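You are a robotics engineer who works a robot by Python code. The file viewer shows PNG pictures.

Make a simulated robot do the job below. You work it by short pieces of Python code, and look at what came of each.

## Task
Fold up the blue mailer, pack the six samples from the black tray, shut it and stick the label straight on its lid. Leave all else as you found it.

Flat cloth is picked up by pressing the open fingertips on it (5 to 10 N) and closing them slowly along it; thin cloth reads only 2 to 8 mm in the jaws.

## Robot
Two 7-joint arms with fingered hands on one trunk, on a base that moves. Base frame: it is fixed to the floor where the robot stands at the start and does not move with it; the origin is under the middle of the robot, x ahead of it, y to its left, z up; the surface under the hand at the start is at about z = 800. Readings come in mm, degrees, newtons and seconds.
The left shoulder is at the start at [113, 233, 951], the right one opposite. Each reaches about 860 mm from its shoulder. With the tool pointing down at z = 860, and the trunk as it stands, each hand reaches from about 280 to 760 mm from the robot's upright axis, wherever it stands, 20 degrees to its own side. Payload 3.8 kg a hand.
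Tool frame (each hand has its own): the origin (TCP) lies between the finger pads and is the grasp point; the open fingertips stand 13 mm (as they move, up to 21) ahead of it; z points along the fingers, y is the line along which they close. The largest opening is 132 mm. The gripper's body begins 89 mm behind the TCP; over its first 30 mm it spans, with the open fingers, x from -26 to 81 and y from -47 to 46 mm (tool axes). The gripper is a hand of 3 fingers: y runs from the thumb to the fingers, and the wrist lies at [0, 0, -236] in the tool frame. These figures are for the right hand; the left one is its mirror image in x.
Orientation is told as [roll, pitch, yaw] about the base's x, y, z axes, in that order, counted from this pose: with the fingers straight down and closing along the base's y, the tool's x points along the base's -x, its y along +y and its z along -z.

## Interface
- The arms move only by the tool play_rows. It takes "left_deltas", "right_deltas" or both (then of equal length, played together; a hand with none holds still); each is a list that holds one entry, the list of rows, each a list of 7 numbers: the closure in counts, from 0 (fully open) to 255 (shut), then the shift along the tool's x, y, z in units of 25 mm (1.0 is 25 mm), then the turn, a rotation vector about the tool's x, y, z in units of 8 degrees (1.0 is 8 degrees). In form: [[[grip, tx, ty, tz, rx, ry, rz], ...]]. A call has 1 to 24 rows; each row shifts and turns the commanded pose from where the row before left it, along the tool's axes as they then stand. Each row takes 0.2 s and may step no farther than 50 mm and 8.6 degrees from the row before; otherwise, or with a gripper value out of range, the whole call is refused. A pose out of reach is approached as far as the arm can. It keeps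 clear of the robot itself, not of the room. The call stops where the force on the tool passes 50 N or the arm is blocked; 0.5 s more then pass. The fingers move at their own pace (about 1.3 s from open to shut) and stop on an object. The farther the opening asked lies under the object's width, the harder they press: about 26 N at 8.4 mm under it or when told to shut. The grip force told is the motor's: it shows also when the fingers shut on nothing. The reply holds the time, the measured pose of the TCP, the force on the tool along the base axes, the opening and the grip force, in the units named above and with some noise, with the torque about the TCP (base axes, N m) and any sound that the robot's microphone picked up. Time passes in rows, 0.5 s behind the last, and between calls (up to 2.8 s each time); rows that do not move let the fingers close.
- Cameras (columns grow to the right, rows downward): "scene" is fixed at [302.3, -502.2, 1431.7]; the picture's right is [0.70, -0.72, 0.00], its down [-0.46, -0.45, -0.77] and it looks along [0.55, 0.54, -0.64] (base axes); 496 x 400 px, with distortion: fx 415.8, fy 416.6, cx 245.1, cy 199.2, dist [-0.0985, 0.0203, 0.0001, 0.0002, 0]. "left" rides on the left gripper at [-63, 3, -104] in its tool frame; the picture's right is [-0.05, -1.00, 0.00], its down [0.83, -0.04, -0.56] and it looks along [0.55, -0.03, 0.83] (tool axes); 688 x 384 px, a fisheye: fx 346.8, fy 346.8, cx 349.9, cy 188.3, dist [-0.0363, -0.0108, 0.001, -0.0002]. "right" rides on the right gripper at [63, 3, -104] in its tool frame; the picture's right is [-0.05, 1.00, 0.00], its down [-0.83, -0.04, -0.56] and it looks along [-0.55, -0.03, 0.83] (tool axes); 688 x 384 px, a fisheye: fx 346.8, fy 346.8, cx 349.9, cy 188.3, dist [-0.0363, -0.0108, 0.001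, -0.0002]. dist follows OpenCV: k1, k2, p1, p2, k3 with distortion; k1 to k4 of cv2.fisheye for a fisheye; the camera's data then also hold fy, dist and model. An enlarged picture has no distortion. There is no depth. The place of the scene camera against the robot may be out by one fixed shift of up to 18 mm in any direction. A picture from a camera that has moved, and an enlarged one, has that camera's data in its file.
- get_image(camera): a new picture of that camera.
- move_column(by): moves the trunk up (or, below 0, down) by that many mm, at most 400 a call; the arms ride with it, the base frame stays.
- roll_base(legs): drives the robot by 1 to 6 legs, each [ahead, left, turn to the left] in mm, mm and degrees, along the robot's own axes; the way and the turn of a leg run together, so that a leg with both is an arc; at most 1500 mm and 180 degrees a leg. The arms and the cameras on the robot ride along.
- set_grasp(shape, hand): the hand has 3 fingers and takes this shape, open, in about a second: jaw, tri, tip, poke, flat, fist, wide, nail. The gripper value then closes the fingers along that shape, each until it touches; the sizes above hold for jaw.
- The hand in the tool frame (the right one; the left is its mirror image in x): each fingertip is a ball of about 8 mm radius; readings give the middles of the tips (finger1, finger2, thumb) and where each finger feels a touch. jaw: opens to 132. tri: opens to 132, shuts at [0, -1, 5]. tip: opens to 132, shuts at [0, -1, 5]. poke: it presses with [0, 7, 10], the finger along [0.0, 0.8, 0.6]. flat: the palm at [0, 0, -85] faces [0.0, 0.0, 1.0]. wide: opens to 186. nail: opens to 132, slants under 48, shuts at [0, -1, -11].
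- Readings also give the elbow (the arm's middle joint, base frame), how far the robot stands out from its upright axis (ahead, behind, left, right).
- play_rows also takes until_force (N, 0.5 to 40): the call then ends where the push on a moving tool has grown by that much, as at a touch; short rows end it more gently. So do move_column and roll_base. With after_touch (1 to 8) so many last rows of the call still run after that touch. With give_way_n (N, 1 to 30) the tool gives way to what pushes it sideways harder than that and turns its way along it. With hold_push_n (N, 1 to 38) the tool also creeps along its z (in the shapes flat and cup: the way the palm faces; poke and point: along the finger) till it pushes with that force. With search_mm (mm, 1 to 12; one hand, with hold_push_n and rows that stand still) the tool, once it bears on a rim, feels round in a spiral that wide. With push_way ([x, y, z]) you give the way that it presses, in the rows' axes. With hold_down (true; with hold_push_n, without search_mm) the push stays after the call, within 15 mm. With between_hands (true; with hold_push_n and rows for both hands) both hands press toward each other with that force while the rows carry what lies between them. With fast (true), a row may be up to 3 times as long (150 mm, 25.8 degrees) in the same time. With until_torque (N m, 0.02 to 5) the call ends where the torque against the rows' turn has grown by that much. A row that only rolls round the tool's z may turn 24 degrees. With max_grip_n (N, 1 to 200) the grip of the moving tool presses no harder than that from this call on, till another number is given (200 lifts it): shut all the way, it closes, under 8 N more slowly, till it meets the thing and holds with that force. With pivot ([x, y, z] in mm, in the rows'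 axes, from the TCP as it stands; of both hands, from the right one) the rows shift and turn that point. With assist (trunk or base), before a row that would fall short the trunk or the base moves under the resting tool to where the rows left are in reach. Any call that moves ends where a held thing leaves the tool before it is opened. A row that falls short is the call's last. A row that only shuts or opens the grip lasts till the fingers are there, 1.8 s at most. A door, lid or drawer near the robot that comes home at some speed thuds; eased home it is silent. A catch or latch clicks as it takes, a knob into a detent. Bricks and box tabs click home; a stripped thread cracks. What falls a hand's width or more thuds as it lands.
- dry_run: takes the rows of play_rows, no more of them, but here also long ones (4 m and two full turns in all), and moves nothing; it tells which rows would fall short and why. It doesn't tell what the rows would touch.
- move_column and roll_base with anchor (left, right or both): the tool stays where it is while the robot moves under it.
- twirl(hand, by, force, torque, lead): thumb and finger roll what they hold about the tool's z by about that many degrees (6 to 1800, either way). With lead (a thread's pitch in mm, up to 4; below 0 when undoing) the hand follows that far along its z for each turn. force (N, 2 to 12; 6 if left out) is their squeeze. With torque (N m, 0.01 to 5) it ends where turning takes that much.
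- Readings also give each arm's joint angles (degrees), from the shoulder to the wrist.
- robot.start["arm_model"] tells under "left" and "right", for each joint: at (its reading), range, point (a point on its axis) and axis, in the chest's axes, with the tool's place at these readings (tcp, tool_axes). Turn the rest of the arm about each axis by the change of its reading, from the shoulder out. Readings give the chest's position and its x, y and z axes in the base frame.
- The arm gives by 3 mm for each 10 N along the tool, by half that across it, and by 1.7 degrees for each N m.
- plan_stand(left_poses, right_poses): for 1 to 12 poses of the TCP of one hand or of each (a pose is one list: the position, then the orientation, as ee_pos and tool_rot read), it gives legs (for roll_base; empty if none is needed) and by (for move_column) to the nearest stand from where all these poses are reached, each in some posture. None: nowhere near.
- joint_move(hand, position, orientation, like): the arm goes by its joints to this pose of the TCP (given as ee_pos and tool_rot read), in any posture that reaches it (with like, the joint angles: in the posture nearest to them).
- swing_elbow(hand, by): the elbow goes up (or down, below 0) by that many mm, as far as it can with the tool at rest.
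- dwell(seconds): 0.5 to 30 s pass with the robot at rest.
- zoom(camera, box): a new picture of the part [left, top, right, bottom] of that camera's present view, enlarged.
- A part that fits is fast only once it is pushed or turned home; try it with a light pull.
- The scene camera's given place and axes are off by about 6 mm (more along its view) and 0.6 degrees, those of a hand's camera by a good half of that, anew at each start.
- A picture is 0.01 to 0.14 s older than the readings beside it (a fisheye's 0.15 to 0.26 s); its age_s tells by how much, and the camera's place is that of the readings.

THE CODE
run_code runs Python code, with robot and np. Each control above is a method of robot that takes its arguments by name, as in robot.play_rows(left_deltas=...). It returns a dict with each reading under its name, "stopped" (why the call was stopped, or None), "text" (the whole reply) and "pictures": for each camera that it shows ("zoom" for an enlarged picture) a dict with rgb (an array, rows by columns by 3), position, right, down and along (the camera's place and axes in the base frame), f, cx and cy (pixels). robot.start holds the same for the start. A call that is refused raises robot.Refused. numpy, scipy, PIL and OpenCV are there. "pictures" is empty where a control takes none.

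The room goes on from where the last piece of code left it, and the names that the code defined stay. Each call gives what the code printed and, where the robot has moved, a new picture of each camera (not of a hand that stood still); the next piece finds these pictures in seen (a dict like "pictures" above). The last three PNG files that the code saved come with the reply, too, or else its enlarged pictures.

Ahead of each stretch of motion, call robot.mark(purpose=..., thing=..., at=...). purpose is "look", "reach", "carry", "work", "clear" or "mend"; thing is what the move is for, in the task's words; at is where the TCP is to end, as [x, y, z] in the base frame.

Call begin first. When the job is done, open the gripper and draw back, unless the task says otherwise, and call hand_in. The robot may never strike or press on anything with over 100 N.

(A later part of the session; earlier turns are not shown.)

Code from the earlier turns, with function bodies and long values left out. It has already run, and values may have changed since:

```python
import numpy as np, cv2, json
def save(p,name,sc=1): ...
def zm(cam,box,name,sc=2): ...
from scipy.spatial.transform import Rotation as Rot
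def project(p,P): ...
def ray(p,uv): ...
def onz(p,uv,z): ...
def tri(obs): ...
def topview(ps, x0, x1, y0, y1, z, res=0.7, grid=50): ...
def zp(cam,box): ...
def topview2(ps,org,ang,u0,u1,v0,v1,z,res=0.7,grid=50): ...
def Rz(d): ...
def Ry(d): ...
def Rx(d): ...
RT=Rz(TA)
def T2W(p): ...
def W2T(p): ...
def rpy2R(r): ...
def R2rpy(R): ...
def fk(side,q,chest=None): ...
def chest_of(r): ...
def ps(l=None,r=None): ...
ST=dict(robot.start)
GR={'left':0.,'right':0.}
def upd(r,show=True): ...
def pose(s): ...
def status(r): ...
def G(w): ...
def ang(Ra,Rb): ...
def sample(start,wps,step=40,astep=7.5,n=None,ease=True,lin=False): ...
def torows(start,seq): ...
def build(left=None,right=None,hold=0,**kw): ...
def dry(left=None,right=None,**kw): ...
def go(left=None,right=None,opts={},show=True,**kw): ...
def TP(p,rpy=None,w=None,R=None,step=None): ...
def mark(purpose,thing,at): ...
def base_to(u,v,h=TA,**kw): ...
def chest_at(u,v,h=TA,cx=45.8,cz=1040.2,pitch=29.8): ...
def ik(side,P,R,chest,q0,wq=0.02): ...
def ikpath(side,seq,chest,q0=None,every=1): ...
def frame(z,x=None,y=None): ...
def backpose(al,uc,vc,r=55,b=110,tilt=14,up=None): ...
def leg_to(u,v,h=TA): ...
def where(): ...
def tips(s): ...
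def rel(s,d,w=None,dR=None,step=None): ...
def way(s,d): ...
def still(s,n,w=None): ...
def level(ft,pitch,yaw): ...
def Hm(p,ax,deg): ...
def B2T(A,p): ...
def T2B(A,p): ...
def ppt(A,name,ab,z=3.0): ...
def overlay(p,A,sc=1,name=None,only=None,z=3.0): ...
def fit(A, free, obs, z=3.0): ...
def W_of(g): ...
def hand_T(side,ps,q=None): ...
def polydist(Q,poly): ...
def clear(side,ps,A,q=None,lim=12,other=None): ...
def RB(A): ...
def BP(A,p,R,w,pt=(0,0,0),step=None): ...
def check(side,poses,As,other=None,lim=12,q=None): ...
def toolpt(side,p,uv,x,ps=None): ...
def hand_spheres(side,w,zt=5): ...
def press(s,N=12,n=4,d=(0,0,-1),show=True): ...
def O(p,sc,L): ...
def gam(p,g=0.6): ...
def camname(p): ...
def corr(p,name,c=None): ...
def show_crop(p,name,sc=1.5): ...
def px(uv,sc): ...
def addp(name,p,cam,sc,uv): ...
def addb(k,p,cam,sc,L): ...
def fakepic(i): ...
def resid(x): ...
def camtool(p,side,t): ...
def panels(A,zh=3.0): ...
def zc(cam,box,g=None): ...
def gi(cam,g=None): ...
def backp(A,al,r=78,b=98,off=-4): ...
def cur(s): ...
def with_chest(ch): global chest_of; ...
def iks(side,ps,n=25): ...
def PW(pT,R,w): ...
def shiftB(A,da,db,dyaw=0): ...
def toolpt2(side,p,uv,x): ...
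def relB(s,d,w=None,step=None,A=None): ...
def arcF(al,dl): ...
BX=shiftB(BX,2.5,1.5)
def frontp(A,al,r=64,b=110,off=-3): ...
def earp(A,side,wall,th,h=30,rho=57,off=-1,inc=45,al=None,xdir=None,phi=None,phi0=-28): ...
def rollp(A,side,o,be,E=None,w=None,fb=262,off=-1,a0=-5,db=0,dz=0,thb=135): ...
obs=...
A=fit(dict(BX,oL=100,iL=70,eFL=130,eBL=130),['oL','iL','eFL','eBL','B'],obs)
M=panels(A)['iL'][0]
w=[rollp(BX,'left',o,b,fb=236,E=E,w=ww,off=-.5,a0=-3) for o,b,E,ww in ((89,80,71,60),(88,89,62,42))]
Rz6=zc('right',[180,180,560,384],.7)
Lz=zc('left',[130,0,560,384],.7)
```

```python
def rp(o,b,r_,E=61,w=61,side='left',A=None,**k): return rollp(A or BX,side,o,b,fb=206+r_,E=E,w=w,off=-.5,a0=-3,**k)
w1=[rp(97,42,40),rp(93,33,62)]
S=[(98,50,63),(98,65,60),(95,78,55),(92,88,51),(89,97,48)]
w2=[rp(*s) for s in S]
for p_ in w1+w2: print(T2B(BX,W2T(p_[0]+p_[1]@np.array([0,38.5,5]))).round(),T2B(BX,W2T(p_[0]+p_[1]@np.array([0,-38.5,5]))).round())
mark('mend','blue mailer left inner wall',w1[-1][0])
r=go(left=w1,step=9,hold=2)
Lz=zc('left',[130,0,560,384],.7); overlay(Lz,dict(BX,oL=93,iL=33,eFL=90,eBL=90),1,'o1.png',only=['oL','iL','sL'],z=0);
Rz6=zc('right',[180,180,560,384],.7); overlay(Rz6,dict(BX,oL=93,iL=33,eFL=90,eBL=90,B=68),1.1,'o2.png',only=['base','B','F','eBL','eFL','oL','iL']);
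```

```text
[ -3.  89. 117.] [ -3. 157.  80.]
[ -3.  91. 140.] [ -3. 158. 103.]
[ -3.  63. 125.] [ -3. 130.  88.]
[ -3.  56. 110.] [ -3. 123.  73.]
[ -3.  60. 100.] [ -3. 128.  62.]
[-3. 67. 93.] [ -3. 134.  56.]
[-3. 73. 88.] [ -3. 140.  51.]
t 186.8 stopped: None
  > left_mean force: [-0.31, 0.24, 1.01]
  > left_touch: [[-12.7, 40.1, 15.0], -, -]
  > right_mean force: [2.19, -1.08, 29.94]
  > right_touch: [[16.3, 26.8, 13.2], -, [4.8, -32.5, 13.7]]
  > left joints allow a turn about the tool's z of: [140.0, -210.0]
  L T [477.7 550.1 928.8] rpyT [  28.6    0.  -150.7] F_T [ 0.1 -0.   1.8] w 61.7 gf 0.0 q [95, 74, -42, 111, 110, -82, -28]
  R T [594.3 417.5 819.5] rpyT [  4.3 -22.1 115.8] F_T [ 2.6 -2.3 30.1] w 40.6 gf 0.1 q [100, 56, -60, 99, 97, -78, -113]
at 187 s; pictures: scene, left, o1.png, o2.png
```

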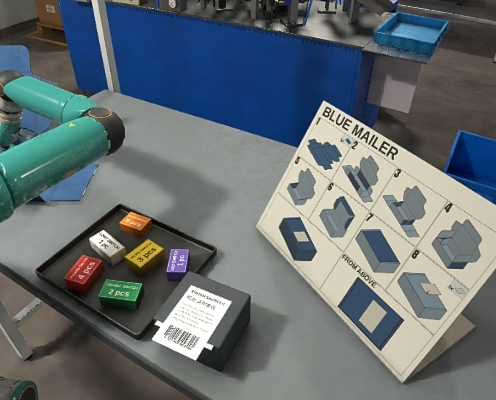

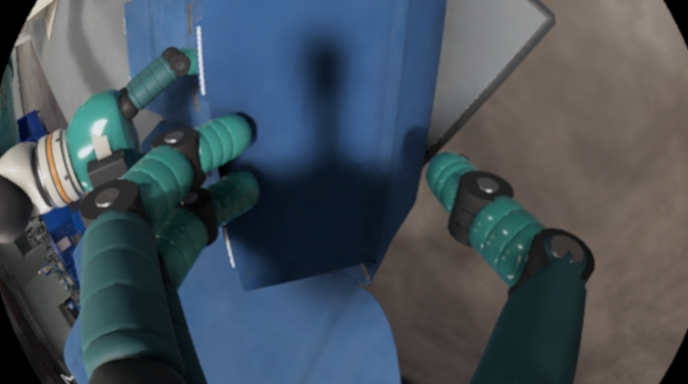

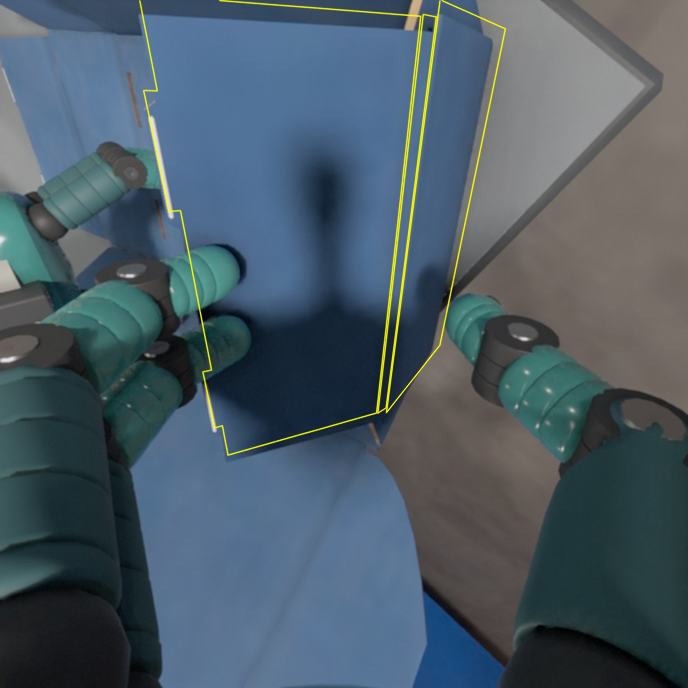

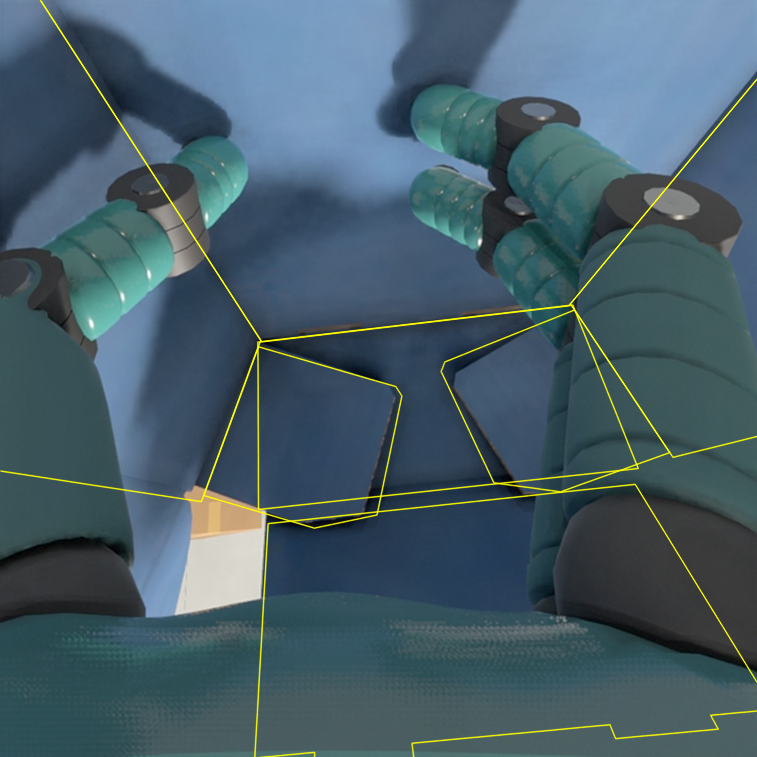

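```python
w2=[rp(*s,w=66) for s in S]
mark('work','blue mailer left inner wall',w2[-1][0])
r=go(left=w2,step=7,hold=3,opts=dict(until_force=12))
print(T2B(BX,tips('left')).round(1))
Lz=zc('left',[130,0,560,384],.7); overlay(Lz,dict(BX,oL=89,iL=97,eFL=90,eBL=90),1,'o1.png',only=['oL','iL','sL'],z=0);
Rz6=zc('right',[180,180,560,384],.7); overlay(Rz6,dict(BX,oL=89,iL=97,eFL=90,eBL=90,B=73),1.1,'o2.png',only=['base','B','F','eBL','eFL','oL','iL']);
```

```text
t 190.7 stopped: stopped in row 13 (left hand): the force on the tool changed by as much as was asked; the commanded pose now lies on the row's line, as far along as the tool got
  > left_touch: [[-13.4, 37.5, 13.9], [8.8, 36.7, 14.4], -]
  > right_touch: [[15.8, 27.8, 13.9], -, [5.1, -32.2, 14.7]]
  > left joints allow a turn about the tool's z of: [140.0, -200.0]
  > stopped in row 13 (left hand): the force on the tool changed by as much as was asked; the commanded pose now lies on the row's line, as far along as the tool got
  L T [491.7 530.2 883.4] rpyT [  31.4    0.5 -151. ] F_T [ 1.2 -0.4  7.7] w 61.6 gf 0.0 q [91, 72, -45, 113, 105, -75, -29]
  R T [594.6 417.7 819.5] rpyT [  4.1 -22.1 115.8] F_T [ 2.4 -0.7 29.6] w 40.1 gf 0.0 q [100, 56, -60, 99, 97, -78, -113]
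[[-13.8  68.8  97.4]
 [ 10.3  68.8  96.9]
 [ -0.7 136.4  58. ]]
at 191 s; pictures: scene, left, o1.png, o2.png
```

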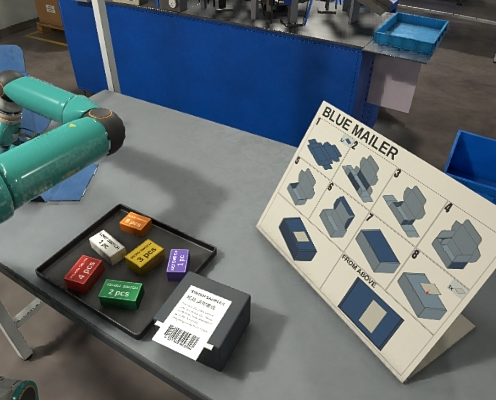

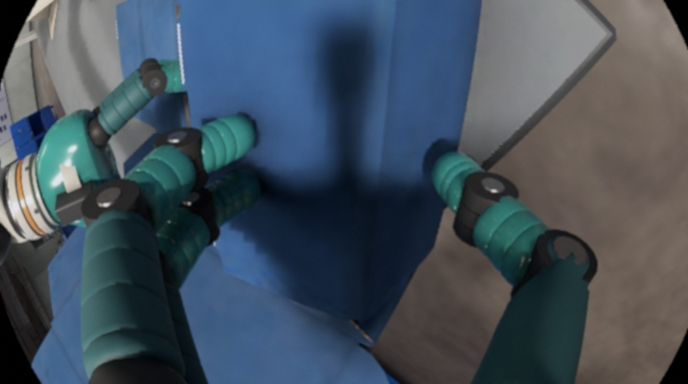

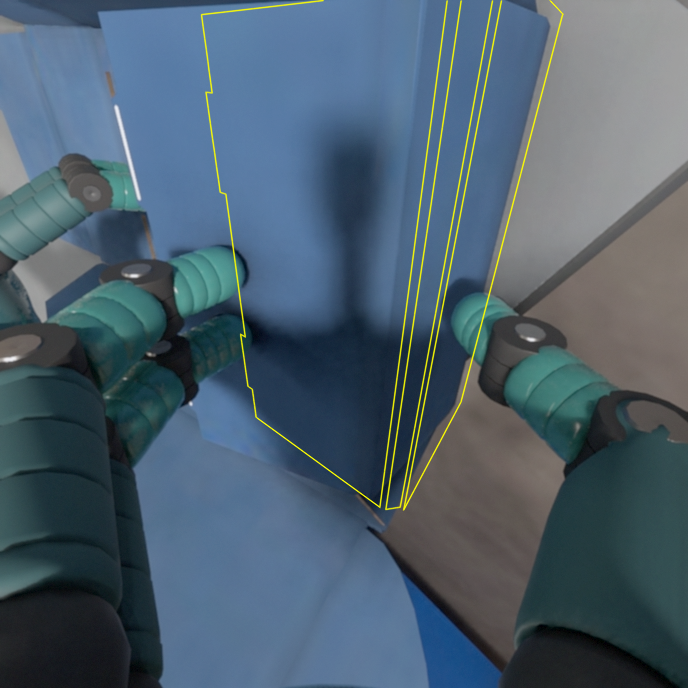

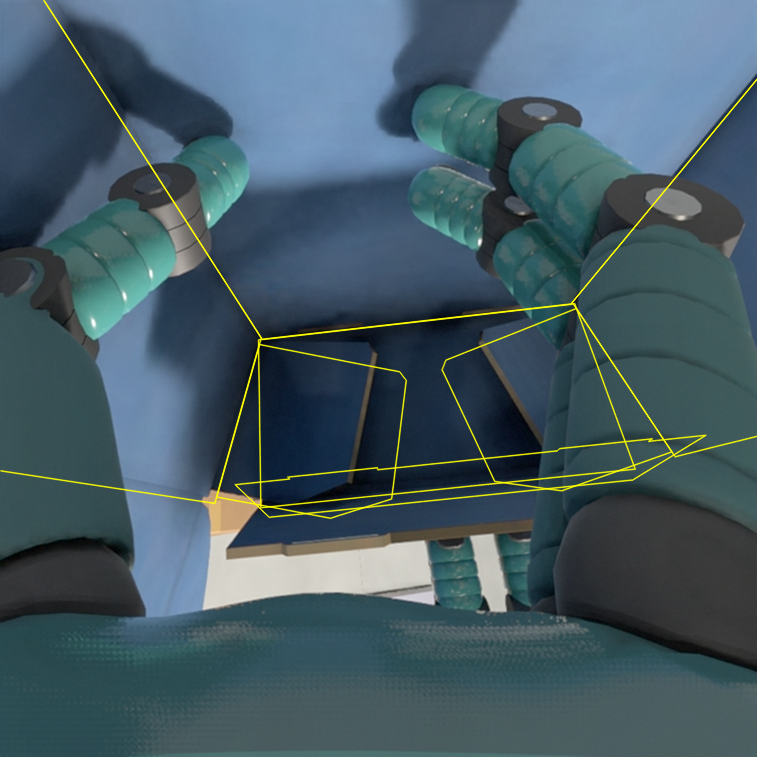

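```python
BX=shiftB(BX,1,0)
wb=[rp(97,60,54,w=66),rp(93,33,62,w=66),rp(78,15,62,E=58,w=66),rp(55,8,62,E=50,w=66),rp(36,5,62,E=42,w=66)]
mark('mend','blue mailer left side wall',wb[-1][0])
r=go(left=wb,step=22,hold=2)
Rz6=zc('right',[180,180,560,384],.7); overlay(Rz6,dict(BX,oL=38,iL=5,eFL=88,eBL=84,B=68),1.1,'o2.png',only=['base','B','F','eBL','eFL','oL','iL']);
Lz=zc('left',[60,0,460,384],.7); overlay(Lz,dict(BX,oL=38,iL=5,eFL=88,eBL=84),1,'o1.png',only=['oL','iL','sL','F','eFL','eBL'],z=0);
```

```text
t 193.7 stopped: None
  > left_mean force: [-0.22, -0.14, 0.02]
  > right_mean force: [2.57, -1.42, 30.37]
  > right_touch: [[15.9, 28.8, 13.9], -, [5.0, -31.8, 13.8]]
  > left joints allow a turn about the tool's z of: [110.0, -260.0]
  L T [405.9 680.3 857.6] rpyT [  47.    -0.3 -150.5] F_T [ 0.3 -0.4 -0.1] w 65.1 gf 0.1 q [60, 94, -32, 99, 138, -69, -76]
  R T [594.9 417.8 819.8] rpyT [  4.  -22.1 115.8] F_T [ 2.1 -1.4 30.6] w 38.9 gf 0.1 q [101, 56, -60, 99, 97, -78, -113]
at 194 s; pictures: scene, left, o2.png, o1.png
```

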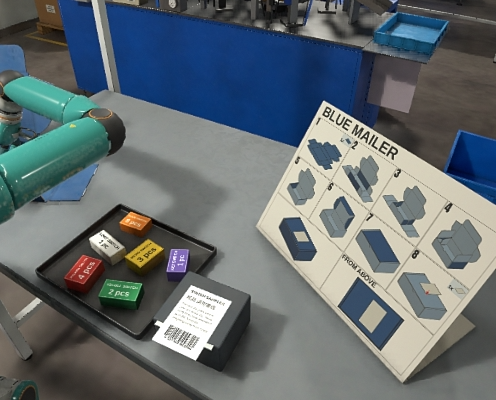

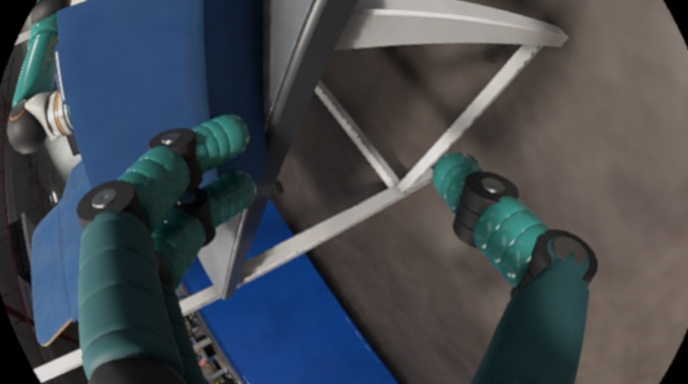

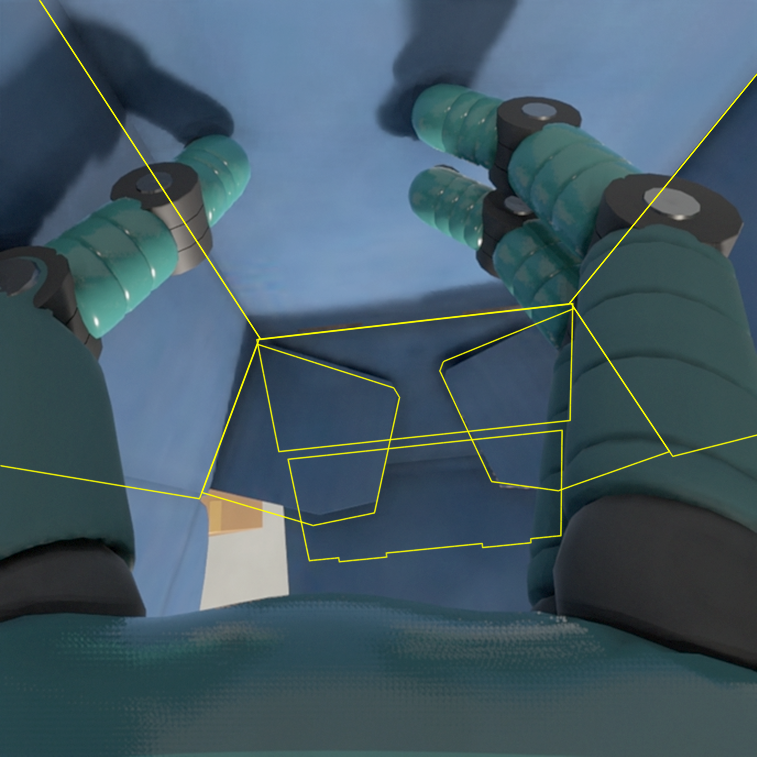

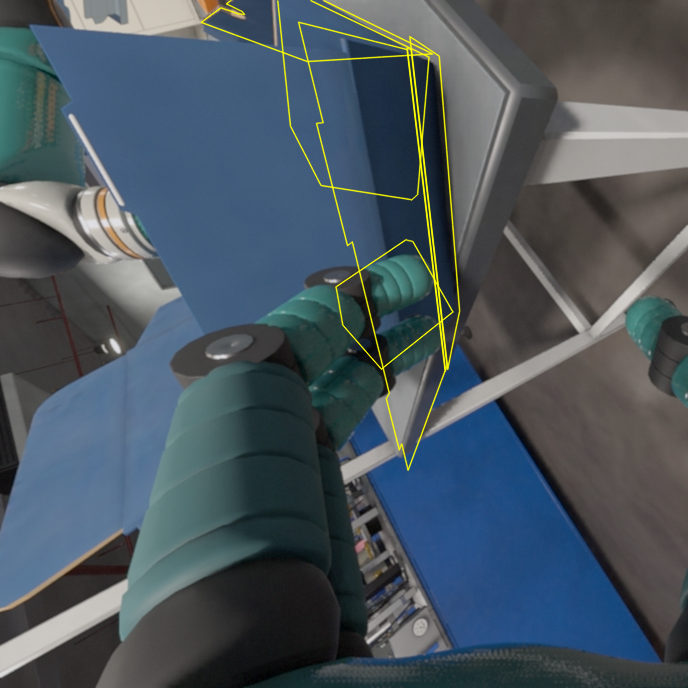

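```python
obs=O(Lz,1,[('iL',(-76,279,0),(34,26)),('iL',(-57,280.5,0),(72,116)),('iL',(-30,280.5,0),(119,203)),('oL',(-83,200,0),(345,38))])
A=fit(dict(BX,oL=50,iL=25),['oL','iL'],obs)
BX.update(oL=A['oL'],iL=A['iL'],B=69,F=76.5,eFL=88,eBL=86)
RholdF=Rz(90)@Rx(0)@rpy2R([0,-22,0])
thumb=lambda w:(0,-(w/2+8.5),4.5)
def holdF(A,w,z=12,at=8,bt=-35,roll=4.5): return BP(A,[at,bt,z],Rz(90)@Rx(roll)@rpy2R([0,-22,0]),w,pt=thumb(w))
for ww in (132,110,100,90,80):
    p_=holdF(BX,ww); print(ww,T2B(BX,W2T(p_[0]+p_[1]@np.array([12,ww/2+8,5]))).round(),[ (f,clear('right',p_,dict(BX,F=f),lim=6)) for f in (76,89)])
wR=[relB('right',[-4,0,45]),BP(BX,[0,-42,105],Rz(90)@Rx(4)@rpy2R([0,-22,0]),70),holdF(BX,132,z=98,at=4),holdF(BX,132,z=60,at=4),holdF(BX,132,z=15,at=4)]
check('right',sample(cur('right'),wR,step=25),BX,lim=8); dry(right=wR);
```

```text
{'oL': 57.5, 'iL': 28.1} res [2.7 3.  0.9 1.9]
132 [-140.  -46.   19.] [(76, ['base/thtip 1', 'F/f+ -1', 'table/thtip 4']), (89, ['base/thtip 1', 'table/thtip 4'])]
110 [-118.  -46.   17.] [(76, ['base/thtip 1', 'F/f+ -10', 'table/thtip 4']), (89, ['base/thtip 1', 'F/f+ 1', 'table/thtip 4'])]
100 [-109.  -46.   16.] [(76, ['base/thtip 1', 'F/f-tip 4', 'F/f- -11', 'table/thtip 4']), (89, ['base/thtip 1', 'F/f+ -3', 'table/thtip 4'])]
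90 [-99. -46.  15.] [(76, ['base/thtip 1', 'F/f-tip -5', 'F/f+ -11', 'table/thtip 4']), (89, ['base/thtip 1', 'F/f-tip 3', 'F/f+ -8', 'table/thtip 4'])]
80 [-89. -46.  15.] [(76, ['base/thtip 1', 'F/f-tip -9', 'F/f+ -6', 'table/thtip 4']), (89, ['base/thtip 1', 'F/f-tip -7', 'F/f+ -12', 'table/thtip 4'])]
0 [ 32. -44.  23.]  [101, 56, -60, 100, 97, -78, -113] ['base/f+tip 5', 'table/f+tip 8']
1 [ 31. -44.  47.]  [103, 57, -58, 100, 99, -80, -112] []
2 [ 28. -46.  68.]  [105, 57, -57, 100, 101, -82, -111] []
3 [ 16. -44.  92.]  [107, 58, -56, 102, 103, -84, -110] []
4 [ -1. -42. 105.]  [108, 59, -55, 105, 105, -85, -108] []
5 [-27. -40. 107.]  [108, 60, -55, 110, 105, -84, -103] []
6 [-57. -38. 108.]  [108, 61, -54, 117, 106, -83, -98] []
7 [-70. -37. 108.]  [108, 62, -54, 119, 106, -82, -96] []
8 [-70. -37.  86.]  [105, 62, -55, 120, 103, -80, -96] []
9 [-70. -37.  60.]  [103, 61, -57, 121, 100, -78, -97] []
10 [-70. -37.  37.]  [100, 61, -59, 121, 97, -76, -97] []
11 [-70. -37.  25.]  [99, 61, -59, 121, 96, -75, -98] ['base/thtip 4', 'F/f+ 3', 'table/thtip 7']
dry 8 rows: every row is in reach
right fingertips at the last pose, as now bent (base frame): [[386.0, 454.0, 810.0], [371.0, 470.0, 819.0], [421.0, 500.0, 811.0]]
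at 194 s; pictures: scene
```

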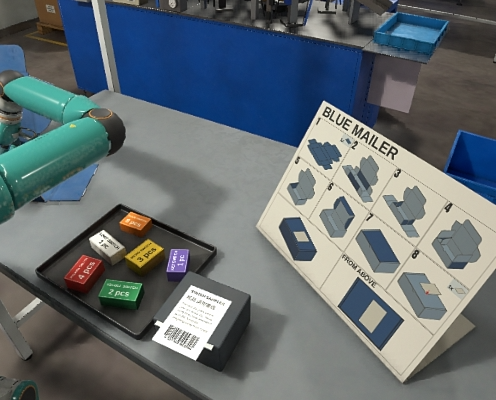

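```python
mark('reach','blue mailer front wall',wR[-1][0])
wR[-1]=holdF(BX,132,z=14,at=4)
r=go(right=wR,step=28,show=False)
r=press('right',12,4,show=False)
print(T2B(BX,tips('right')).round(1), ST['right_fingertips'])
def closeabout(s,w0,w1,n,sign):
    "close from w0 to w1, keeping the thumb (sign=-1) or the fingers (+1) in place"
    rows=[]
    for i in range(n):
        ww=w0+(w1-w0)*(i+1)/n; rows.append([G(ww),0,sign*(w0-w1)/2/n/25,0,0,0,0])
    GR[s]=rows[-1][0]; return rows
mark('work','blue mailer front wall',pose('right')[0])
rows=closeabout('right',132,108,6,-1); rows+=[[rows[-1][0],0,0,0,0,0,0]]*4
r=upd(robot.play_rows(right_deltas=[rows],hold_push_n=20,push_way=way('right',[0,0,-1]),hold_down=True))
print(T2B(BX,tips('right')).round(1))
Rz6=zc('right',[230,100,600,384],.7); overlay(Rz6,dict(BX,F=89),1.3,'o2.png',only=['base','B','F','eBL','eFL','oL','slotL0','slotL1']);
```

```text
[[-144.7  -48.3   12.4]
 [-144.2  -25.8   21.4]
 [   5.4  -36.4    9.4]] [[11.9, 74.2, 5.0], [-12.3, 73.9, 5.1], [0.8, -76.0, 4.9]]
t 199.9 stopped: None
  > left_mean force: [0.08, 0.05, -0.27]
  > right_mean force: [-2.15, -2.62, 18.12]
  > right_touch: [[14.0, 35.2, -67.0], -, [5.3, -76.0, 11.0]]
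  > right joints allow a turn about the tool's z of: [270.0, -70.0]
  L T [406.7 680.9 857.9] rpyT [  46.9   -0.3 -150.6] F_T [-0.7 -0.  -0.4] w 65.1 gf 0.0 q [60, 94, -32, 99, 138, -70, -76]
  R T [514.  381.6 817.1] rpyT [  1.6 -22.2 119.2] F_T [-2.  -0.6 18.1] w 118.3 gf 4.7 q [98, 60, -59, 121, 92, -75, -99]
[[-121.4  -47.2    6.7]
 [-119.7  -24.7   17. ]
 [  13.3  -35.4   10.7]]
at 200 s; pictures: scene, right, o2.png
```

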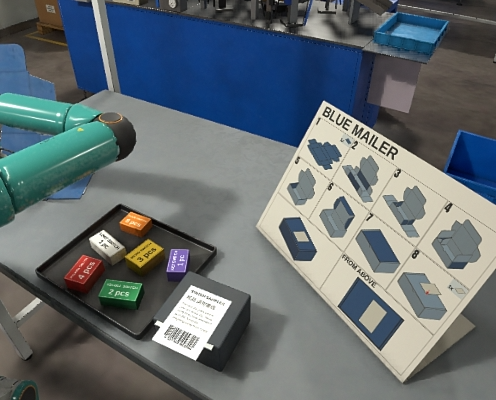

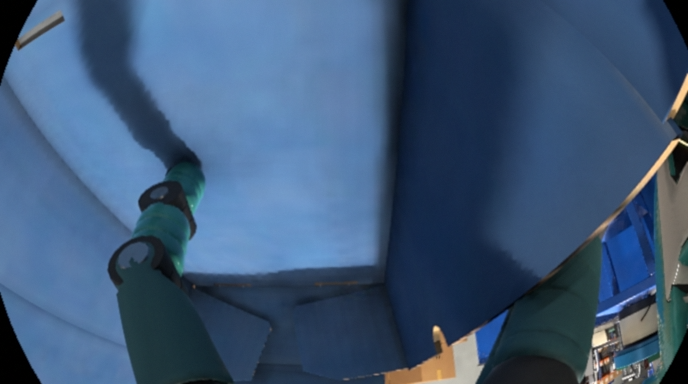

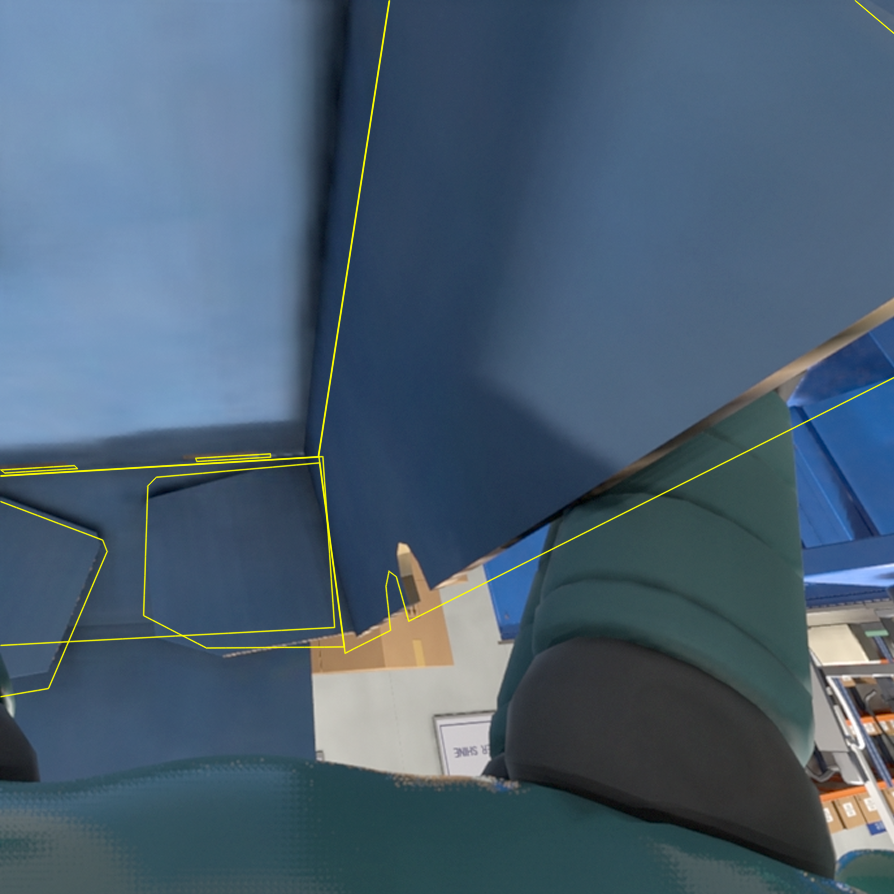

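```python
import inspect
print(BX)
print({k:(v if not isinstance(v,(dict,)) else '...') for k,v in ST.items()} if isinstance(ST,dict) else ST)
pl=gi('left'); pr=gi('right'); ps=gi('scene')
save(pl,'l.png'); save(pr,'r.png')
```

```text
{'u': np.float64(544.1069998009012), 'v': np.float64(441.4741088189069), 'yaw': 29.3, 'B': 69, 'F': 76.5, 'eFL': 88, 'eBL': 86, 'oL': 57.5, 'iL': 28.1}
{'stopped': None, 'text': 'clock: 0.0\nleft_ee_pos: [400.4, 325.0, 952.1]\nleft_tool_rot: [-0.1, 0.0, 0.0]\nleft_contact_force: [0.2, -0.5, 0.3]\nleft_torque: [0.03, 0.0, 0.01]\nleft_gripper_width: 131.9\nleft_finger_force: 0.0\nleft_shape: jaw\nleft_fingertips: [[-12.0, 74.4, 5.3], [11.3, 73.9, 4.7], [-0.6, -74.7, 3.3]]\nleft_joint angles: [131.5, 101.1, -55.9, 114.9, -58.8, 115.2, -36.6]\nleft_elbow: [224.2, 522.1, 1047.3]\nright_ee_pos: [439.4, -24.3, 958.5]\nright_tool_rot: [0.0, 0.0, 0.1]\nright_contact_force: [0.0, 0.2, -0.8]\nright_torque: [-0.01, 0.02, 0.01]\nright_gripper_width: 132.0\nright_finger_force: 0.0\nright_shape: jaw\nright_fingertips: [[11.8, 73.7, 5.1], [-11.5, 73.8, 4.6], [0.5, -75.4, 4.3]]\nright_joint angles: [138.4, 45.3, -53.9, 97.1, 111.6, -115.2, 0.7]\nright_elbow: [413.8, -289.2, 1058.4]\ntrunk travel left (down, up): [-240.0, 242.0]\nrobot x, y, heading: [1.9, -0.4, -0.3]\nstands out: [501.0, 299.0, 589.0, 356.0]\nchest position: [65.5, 1.4, 945.7]\nchest axes: [[0.81, 0.0, -0.5864], [0.0, 1.0, 0.0], [0.5864, 0.0, 0.81]]', 'clock': 199.9, 'left_ee_pos': [236.5, 757.0, 857.9], 'left_tool_rot': [46.9, -0.3, -137.1], 'left_contact_force': [-0.7, -0.2, -0.4], 'left_torque': [0.0, -0.03, 0.0], 'left_gripper_width': 65.1, 'left_finger_force': 0.0, 'left_shape': 'jaw', 'left_fingertips': [[-11.5, 40.9, 4.9], [12.1, 39.8, 4.7], [0.2, -41.4, 3.7]], 'left_joint angles':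 [59.8, 93.9, -31.9, 99.1, 137.8, -69.5, -76.1], 'left_elbow': [-152.0, 762.7, 1040.2], 'right_ee_pos': [410.7, 491.0, 817.1], 'right_tool_rot': [1.6, -22.2, 132.7], 'right_contact_force': [-1.8, -1.1, 18.1], 'right_torque': [0.78, -0.91, 0.0], 'right_gripper_width': 118.3, 'right_finger_force': 4.7, 'right_shape': 'jaw', 'right_fingertips': [[12.7, 65.6, 7.1], [-12.0, 64.0, 6.0], [0.1, -69.0, 4.2]], 'right_joint angles': [98.0, 60.4, -59.4, 120.7, 91.8, -74.6, -99.0], 'right_elbow': [618.8, 168.3, 1007.2], 'trunk travel left (down, up)': [-337.0, 144.0], 'robot x, y, heading': [72.2, 227.3, 42.7], 'stands out': [525.0, 281.0, 609.0, 480.0], 'chest position': [106.2, 259.9, 1035.3], 'chest axes': [[0.636, 0.5876, -0.5002], [-0.6786, 0.7345, -0.0001], [0.3674, 0.3395, 0.8659]], 'pictures': '...', 'arm_model': '...', "right joints allow a turn about the tool's z of": [270.0, -70.0], 'right_touch': [[14.0, 35.2, -67.0], None, [5.3, -76.0, 11.0]], 'stopped in row 9 (right hand)': "the force on the tool changed by as much as was asked; the commanded pose now lies on the row's line, as far along as the tool got", 'right_still pressing with': 20, "left joints allow a turn about the tool's z of": [110.0, -260.0], 'left_mean force': [0.08, 0.05, -0.27], 'right_mean force': [-2.15, -2.62, 18.12], 'left_touch': [[-13.4, 37.5, 13.9], [8.8, 36.7, 14.4], None], 'stopped in row 16 (left hand)': "the force on the tool changed by as much as was asked; the commanded pose now lies on the row's line, as far along as the tool got", 'left_still pressing with': 14, 'stopped in leg 1': 'the held thing left the tool; the commanded pose is now the measured one', 'stopped in row 5 (left hand)': "the force on the tool changed by as much as was asked; the commanded pose now lies on the row's line, as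 far along as the tool got", 'stopped in row 13 (left hand)': "the force on the tool changed by as much as was asked; the commanded pose now lies on the row's line, as far along as the tool got"}
at 200 s; pictures: l.png, r.png
```

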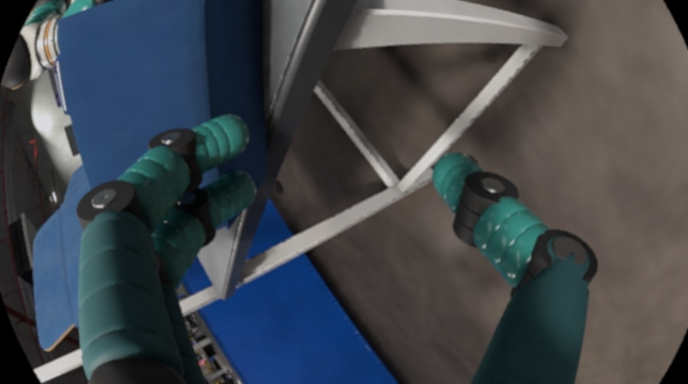

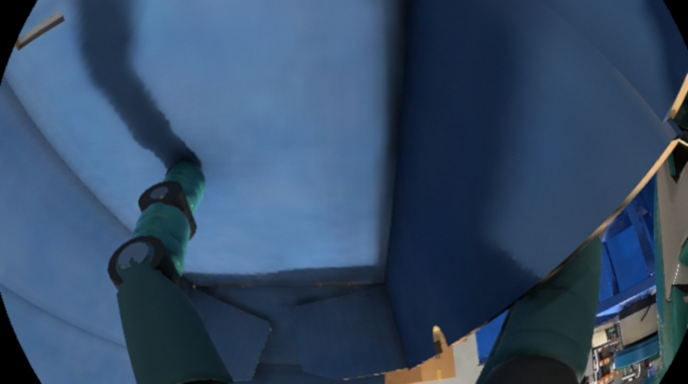

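```python
print(panels(BX).keys())
print(cur('right')); print(pose('right')); print(tips('right')); print(GR)
print(holdF(BX,108))
print(rp(90,30,62))
A=dict(BX); A['F']=82
overlay(pr,A,2,'ov.png')
```

```text
dict_keys(['base', 'F', 'B', 'lid', 'tuck', 'eFL', 'eBL', 'oL', 'sL', 'iL', 'wL', 'slotL0', 'slotL1', 'eFR', 'eBR', 'oR', 'sR', 'iR', 'wR', 'slotR0', 'slotR1'])
(array([410.28368814, 491.80661052, 812.08905461]), array([[ 0.62788809, -0.72747352, -0.2766565 ],
       [-0.68043581, -0.68564857,  0.25863712],
       [-0.37784079,  0.02585182, -0.9255096 ]]), 46.36363636363635)
(array([410.7, 491. , 817.1]), array([[ 0.62788809, -0.72747352, -0.2766565 ],
       [-0.68043581, -0.68564857,  0.25863712],
       [-0.37784079,  0.02585182, -0.9255096 ]]))
[[461.32549182 340.94220585 807.42618349]
 [451.78602167 361.35238715 817.73554857]
 [572.9959079  417.08894593 811.39129974]]
{'left': 127.5, 'right': 46.36363636363635}
(array([411.33227542, 492.70175961, 821.76315894]), array([[ 0.60840174, -0.73146802, -0.30789911],
       [-0.70027214, -0.67734681,  0.2254334 ],
       [-0.37345181,  0.0784591 , -0.92432566]]), 46.36363636363635)
(array([330.63528821, 654.87877936, 929.64705815]), array([[ 0.73372986,  0.59425275,  0.32939968],
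       [ 0.6794413 , -0.6417346 , -0.3557193 ],
       [ 0.        ,  0.48480962, -0.87461971]]), 137.1590909090909)
at 200 s; pictures: ov.png
```

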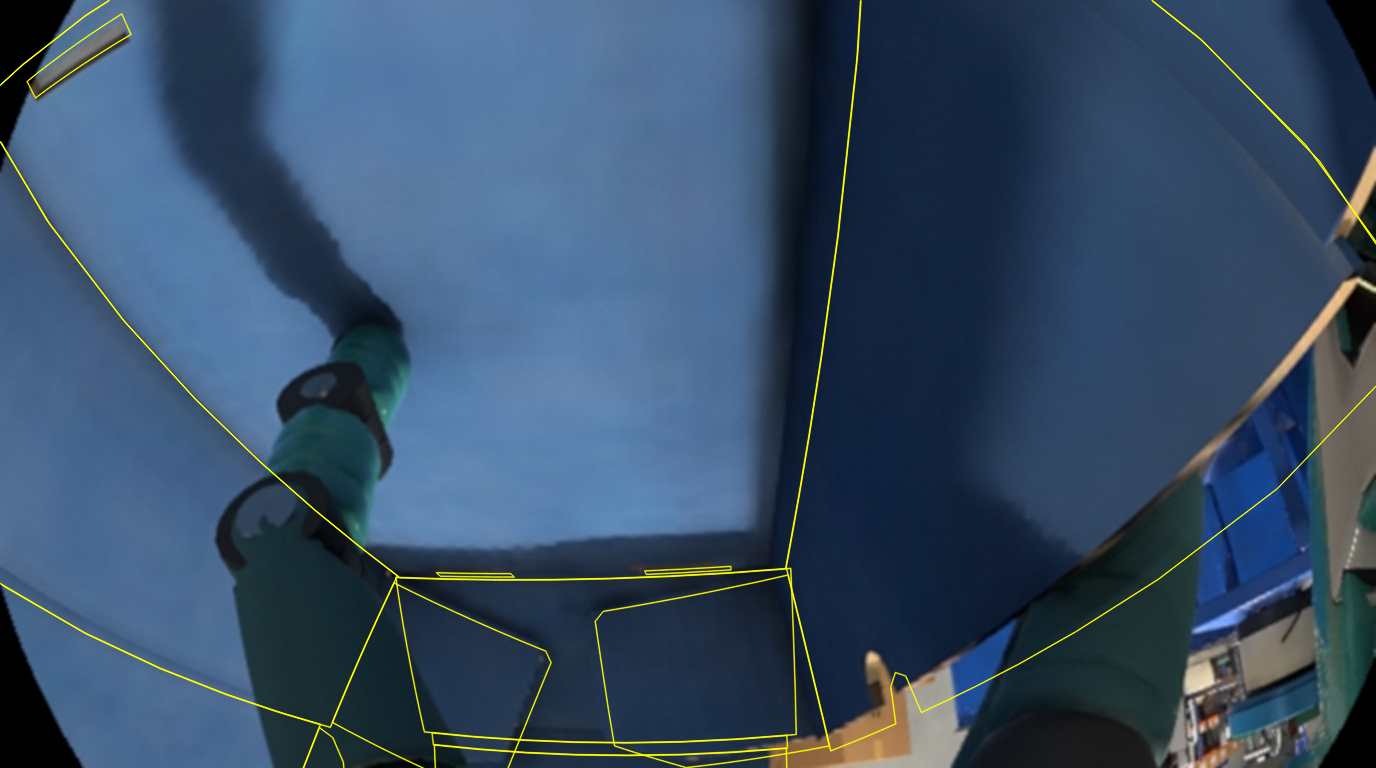

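```python
z1=zc('right',[300,230,520,384],0.6); save(z1,'z1.png')
z2=zc('right',[560,0,688,240],0.7); save(z2,'z2.png')
print(z1['rgb'].shape,z2['rgb'].shape)
```

```text
(688, 688, 3) (688, 688, 3)
at 200 s; pictures: z1.png, z2.png
```

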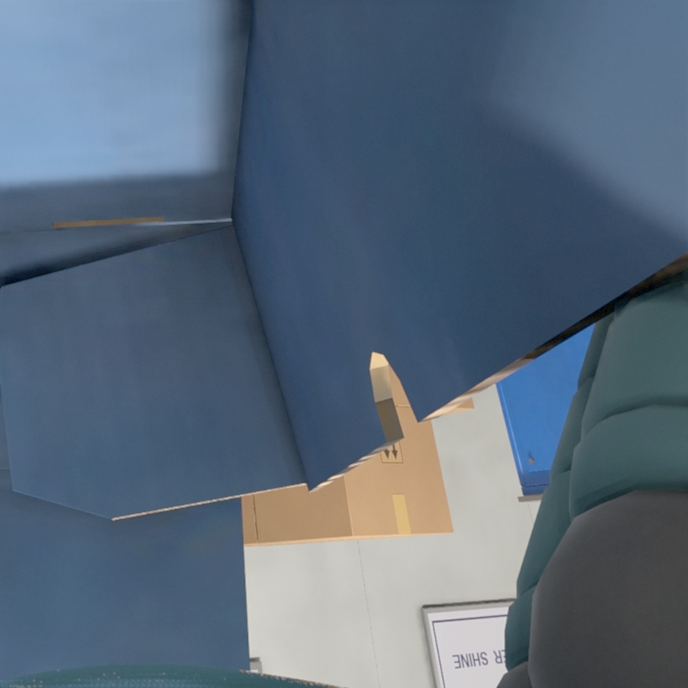

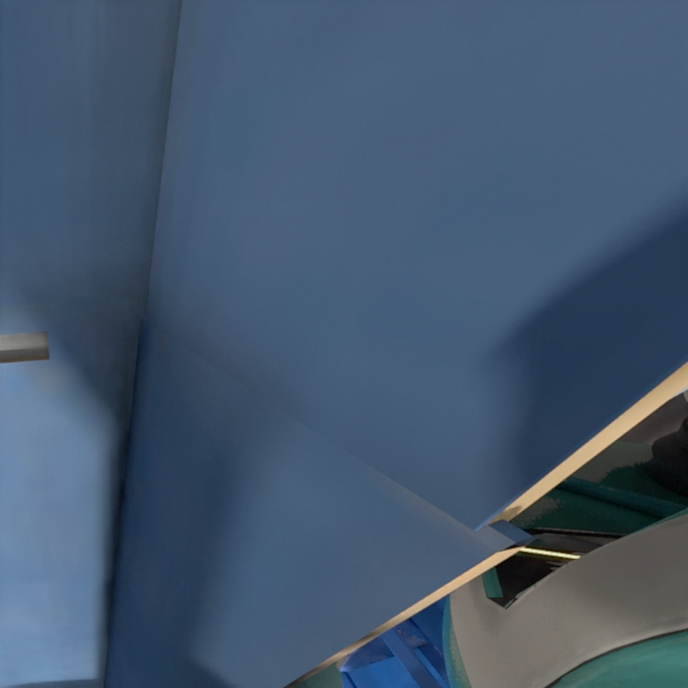

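```python
obs=O(z1,1,[('F',(-156,122),(309,489)),('F',(-81,122),(232,219)),('base',(-59.6,118.5),(163,219)),('base',(-26.8,118.5),(55,225)),('F',(-146,0),(375,352)),('F',(-156,-11),(420,420)),('eFL',(-138.5,198.7),(12,490)),('eFL',(-151,174),(113,519))])+O(z2,1,[('F',(-156,-122),(500,551)),('F',(-81,-122),(146,318)),('base',(-59.6,-118.5),(48,346))])
A=fit(dict(BX,F=85),['u','v','yaw','F','eFL'],obs)
overlay(pr,A,2,'ov.png')
print(T2B(A,tips('right')))
```

```text
{'u': 548.2, 'v': 444.2, 'yaw': 29.3, 'F': 81.8, 'eFL': 82.1} res [4.4 1.7 1.4 1.4 4.6 4.3 2.  3.1 3.3 1.7 1.4]
[[-126.2931416   -47.53308961    6.72618349]
 [-124.62383584  -25.06554836   17.03554857]
 [   8.35607526  -35.7773994    10.69129974]]
at 200 s; pictures: ov.png
```

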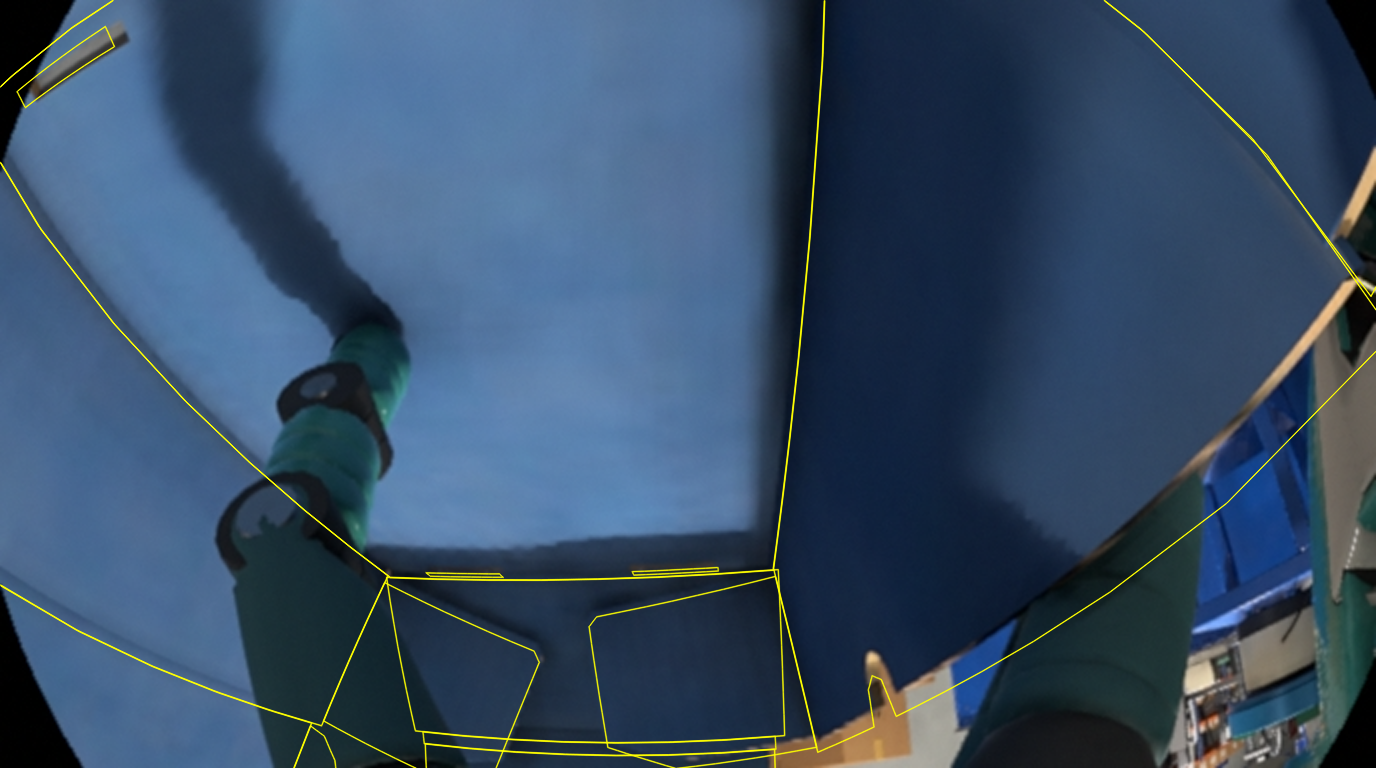

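```python
BX.update(u=548.0,v=444.0,F=82.5,eFL=84)
P,R=pose('right'); th=np.array(ST['right_fingertips'][2])
Pth=P+R@th
bax=RT@RB(BX)@np.array([0,1.,0])
print('now',clear('right',(P,R,G(118)),BX,lim=15))
for rot in (4,6,8,10):
  for w in (112,108):
    dR=Rot.from_rotvec(bax*np.radians(rot)).as_matrix(); R2=dR@R
    th2=th.copy(); th2[1]+=(118-w)/2
    P2=Pth-R2@th2
    print(rot,w,T2B(BX,W2T(P2+R2@np.array([12,w/2+8,5]))).round(),clear('right',(P2,R2,G(w)),dict(BX,F=89),lim=15))
```

```text
now ['base/thtip -1', 'F/f+ -2', 'eFR/cam 12', 'table/f+tip 1']
4 112 [-121.  -48.   18.] ['base/thtip -1', 'F/f+ 2', 'eFR/cam 15', 'table/thtip 2']
4 108 [-117.  -48.   18.] ['base/thtip -1', 'F/f+ -0', 'table/thtip 2']
6 112 [-121.  -48.   22.] ['base/thtip -1', 'F/f+ 2', 'table/thtip 2']
6 108 [-117.  -48.   22.] ['base/thtip -1', 'F/f+ 1', 'table/thtip 2']
8 112 [-120.  -48.   27.] ['base/thtip -1', 'F/f+ 3', 'table/thtip 2']
8 108 [-116.  -48.   26.] ['base/thtip -1', 'F/f+ 1', 'table/thtip 2']
10 112 [-120.  -48.   31.] ['base/thtip -1', 'F/f+ 3', 'table/thtip 2']
10 108 [-116.  -48.   31.] ['base/thtip -1', 'F/f+ 1', 'table/thtip 2']
at 200 s; pictures: none, as the robot has not moved
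```

```python
P,R=pose('right'); th=np.array(ST['right_fingertips'][2])
rv=R.T@bax*4/8/3
sh=R.T@(RT@RB(BX)@np.array([10.,0,0]))/25/3
rows=[[G(108-8*(i+1)/3)]+sh.tolist()+rv.tolist() for i in range(3)]+[[G(100),0,0,0,0,0,0]]*2
mark('work','blue mailer: front wall upright',P)
r=upd(robot.play_rows(right_deltas=[rows],pivot=th.tolist(),hold_push_n=18,push_way=way('right',(0,0,-1)),hold_down=True)); GR['right']=G(100)
print(T2B(BX,tips('right')))
z1=zc('right',[300,230,520,384],0.6); save(z1,'z1.png')
pr=gi('right'); overlay(pr,dict(BX,F=89),2,'ov.png')
```

```text
t 201.4 stopped: None
  > left_mean force: [0.2, 0.01, 0.28]
  > right_mean force: [-1.74, -1.37, 21.4]
  > right_touch: [[13.4, 41.1, -59.9], -, [4.2, -65.5, 13.4]]
  > right joints allow a turn about the tool's z of: [280.0, -70.0]
  L T [406.7 680.8 857.9] rpyT [  46.9   -0.3 -150.6] F_T [-0.1  0.8 -0.2] w 65.1 gf 0.0 q [60, 94, -32, 99, 138, -70, -76]
  R T [523.  387.8 823.1] rpyT [  5.7 -22.1 117.3] F_T [-0.4  0.3 19.5] w 103.5 gf 5.2 q [99, 59, -59, 115, 97, -76, -102]
[[-106.41282732  -46.41196413   18.1399687 ]
 [-105.72943934  -23.99641361   26.17215869]
 [  10.3050621   -35.10803216   12.18300539]]
at 201 s; pictures: scene, right, z1.png, ov.png
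```

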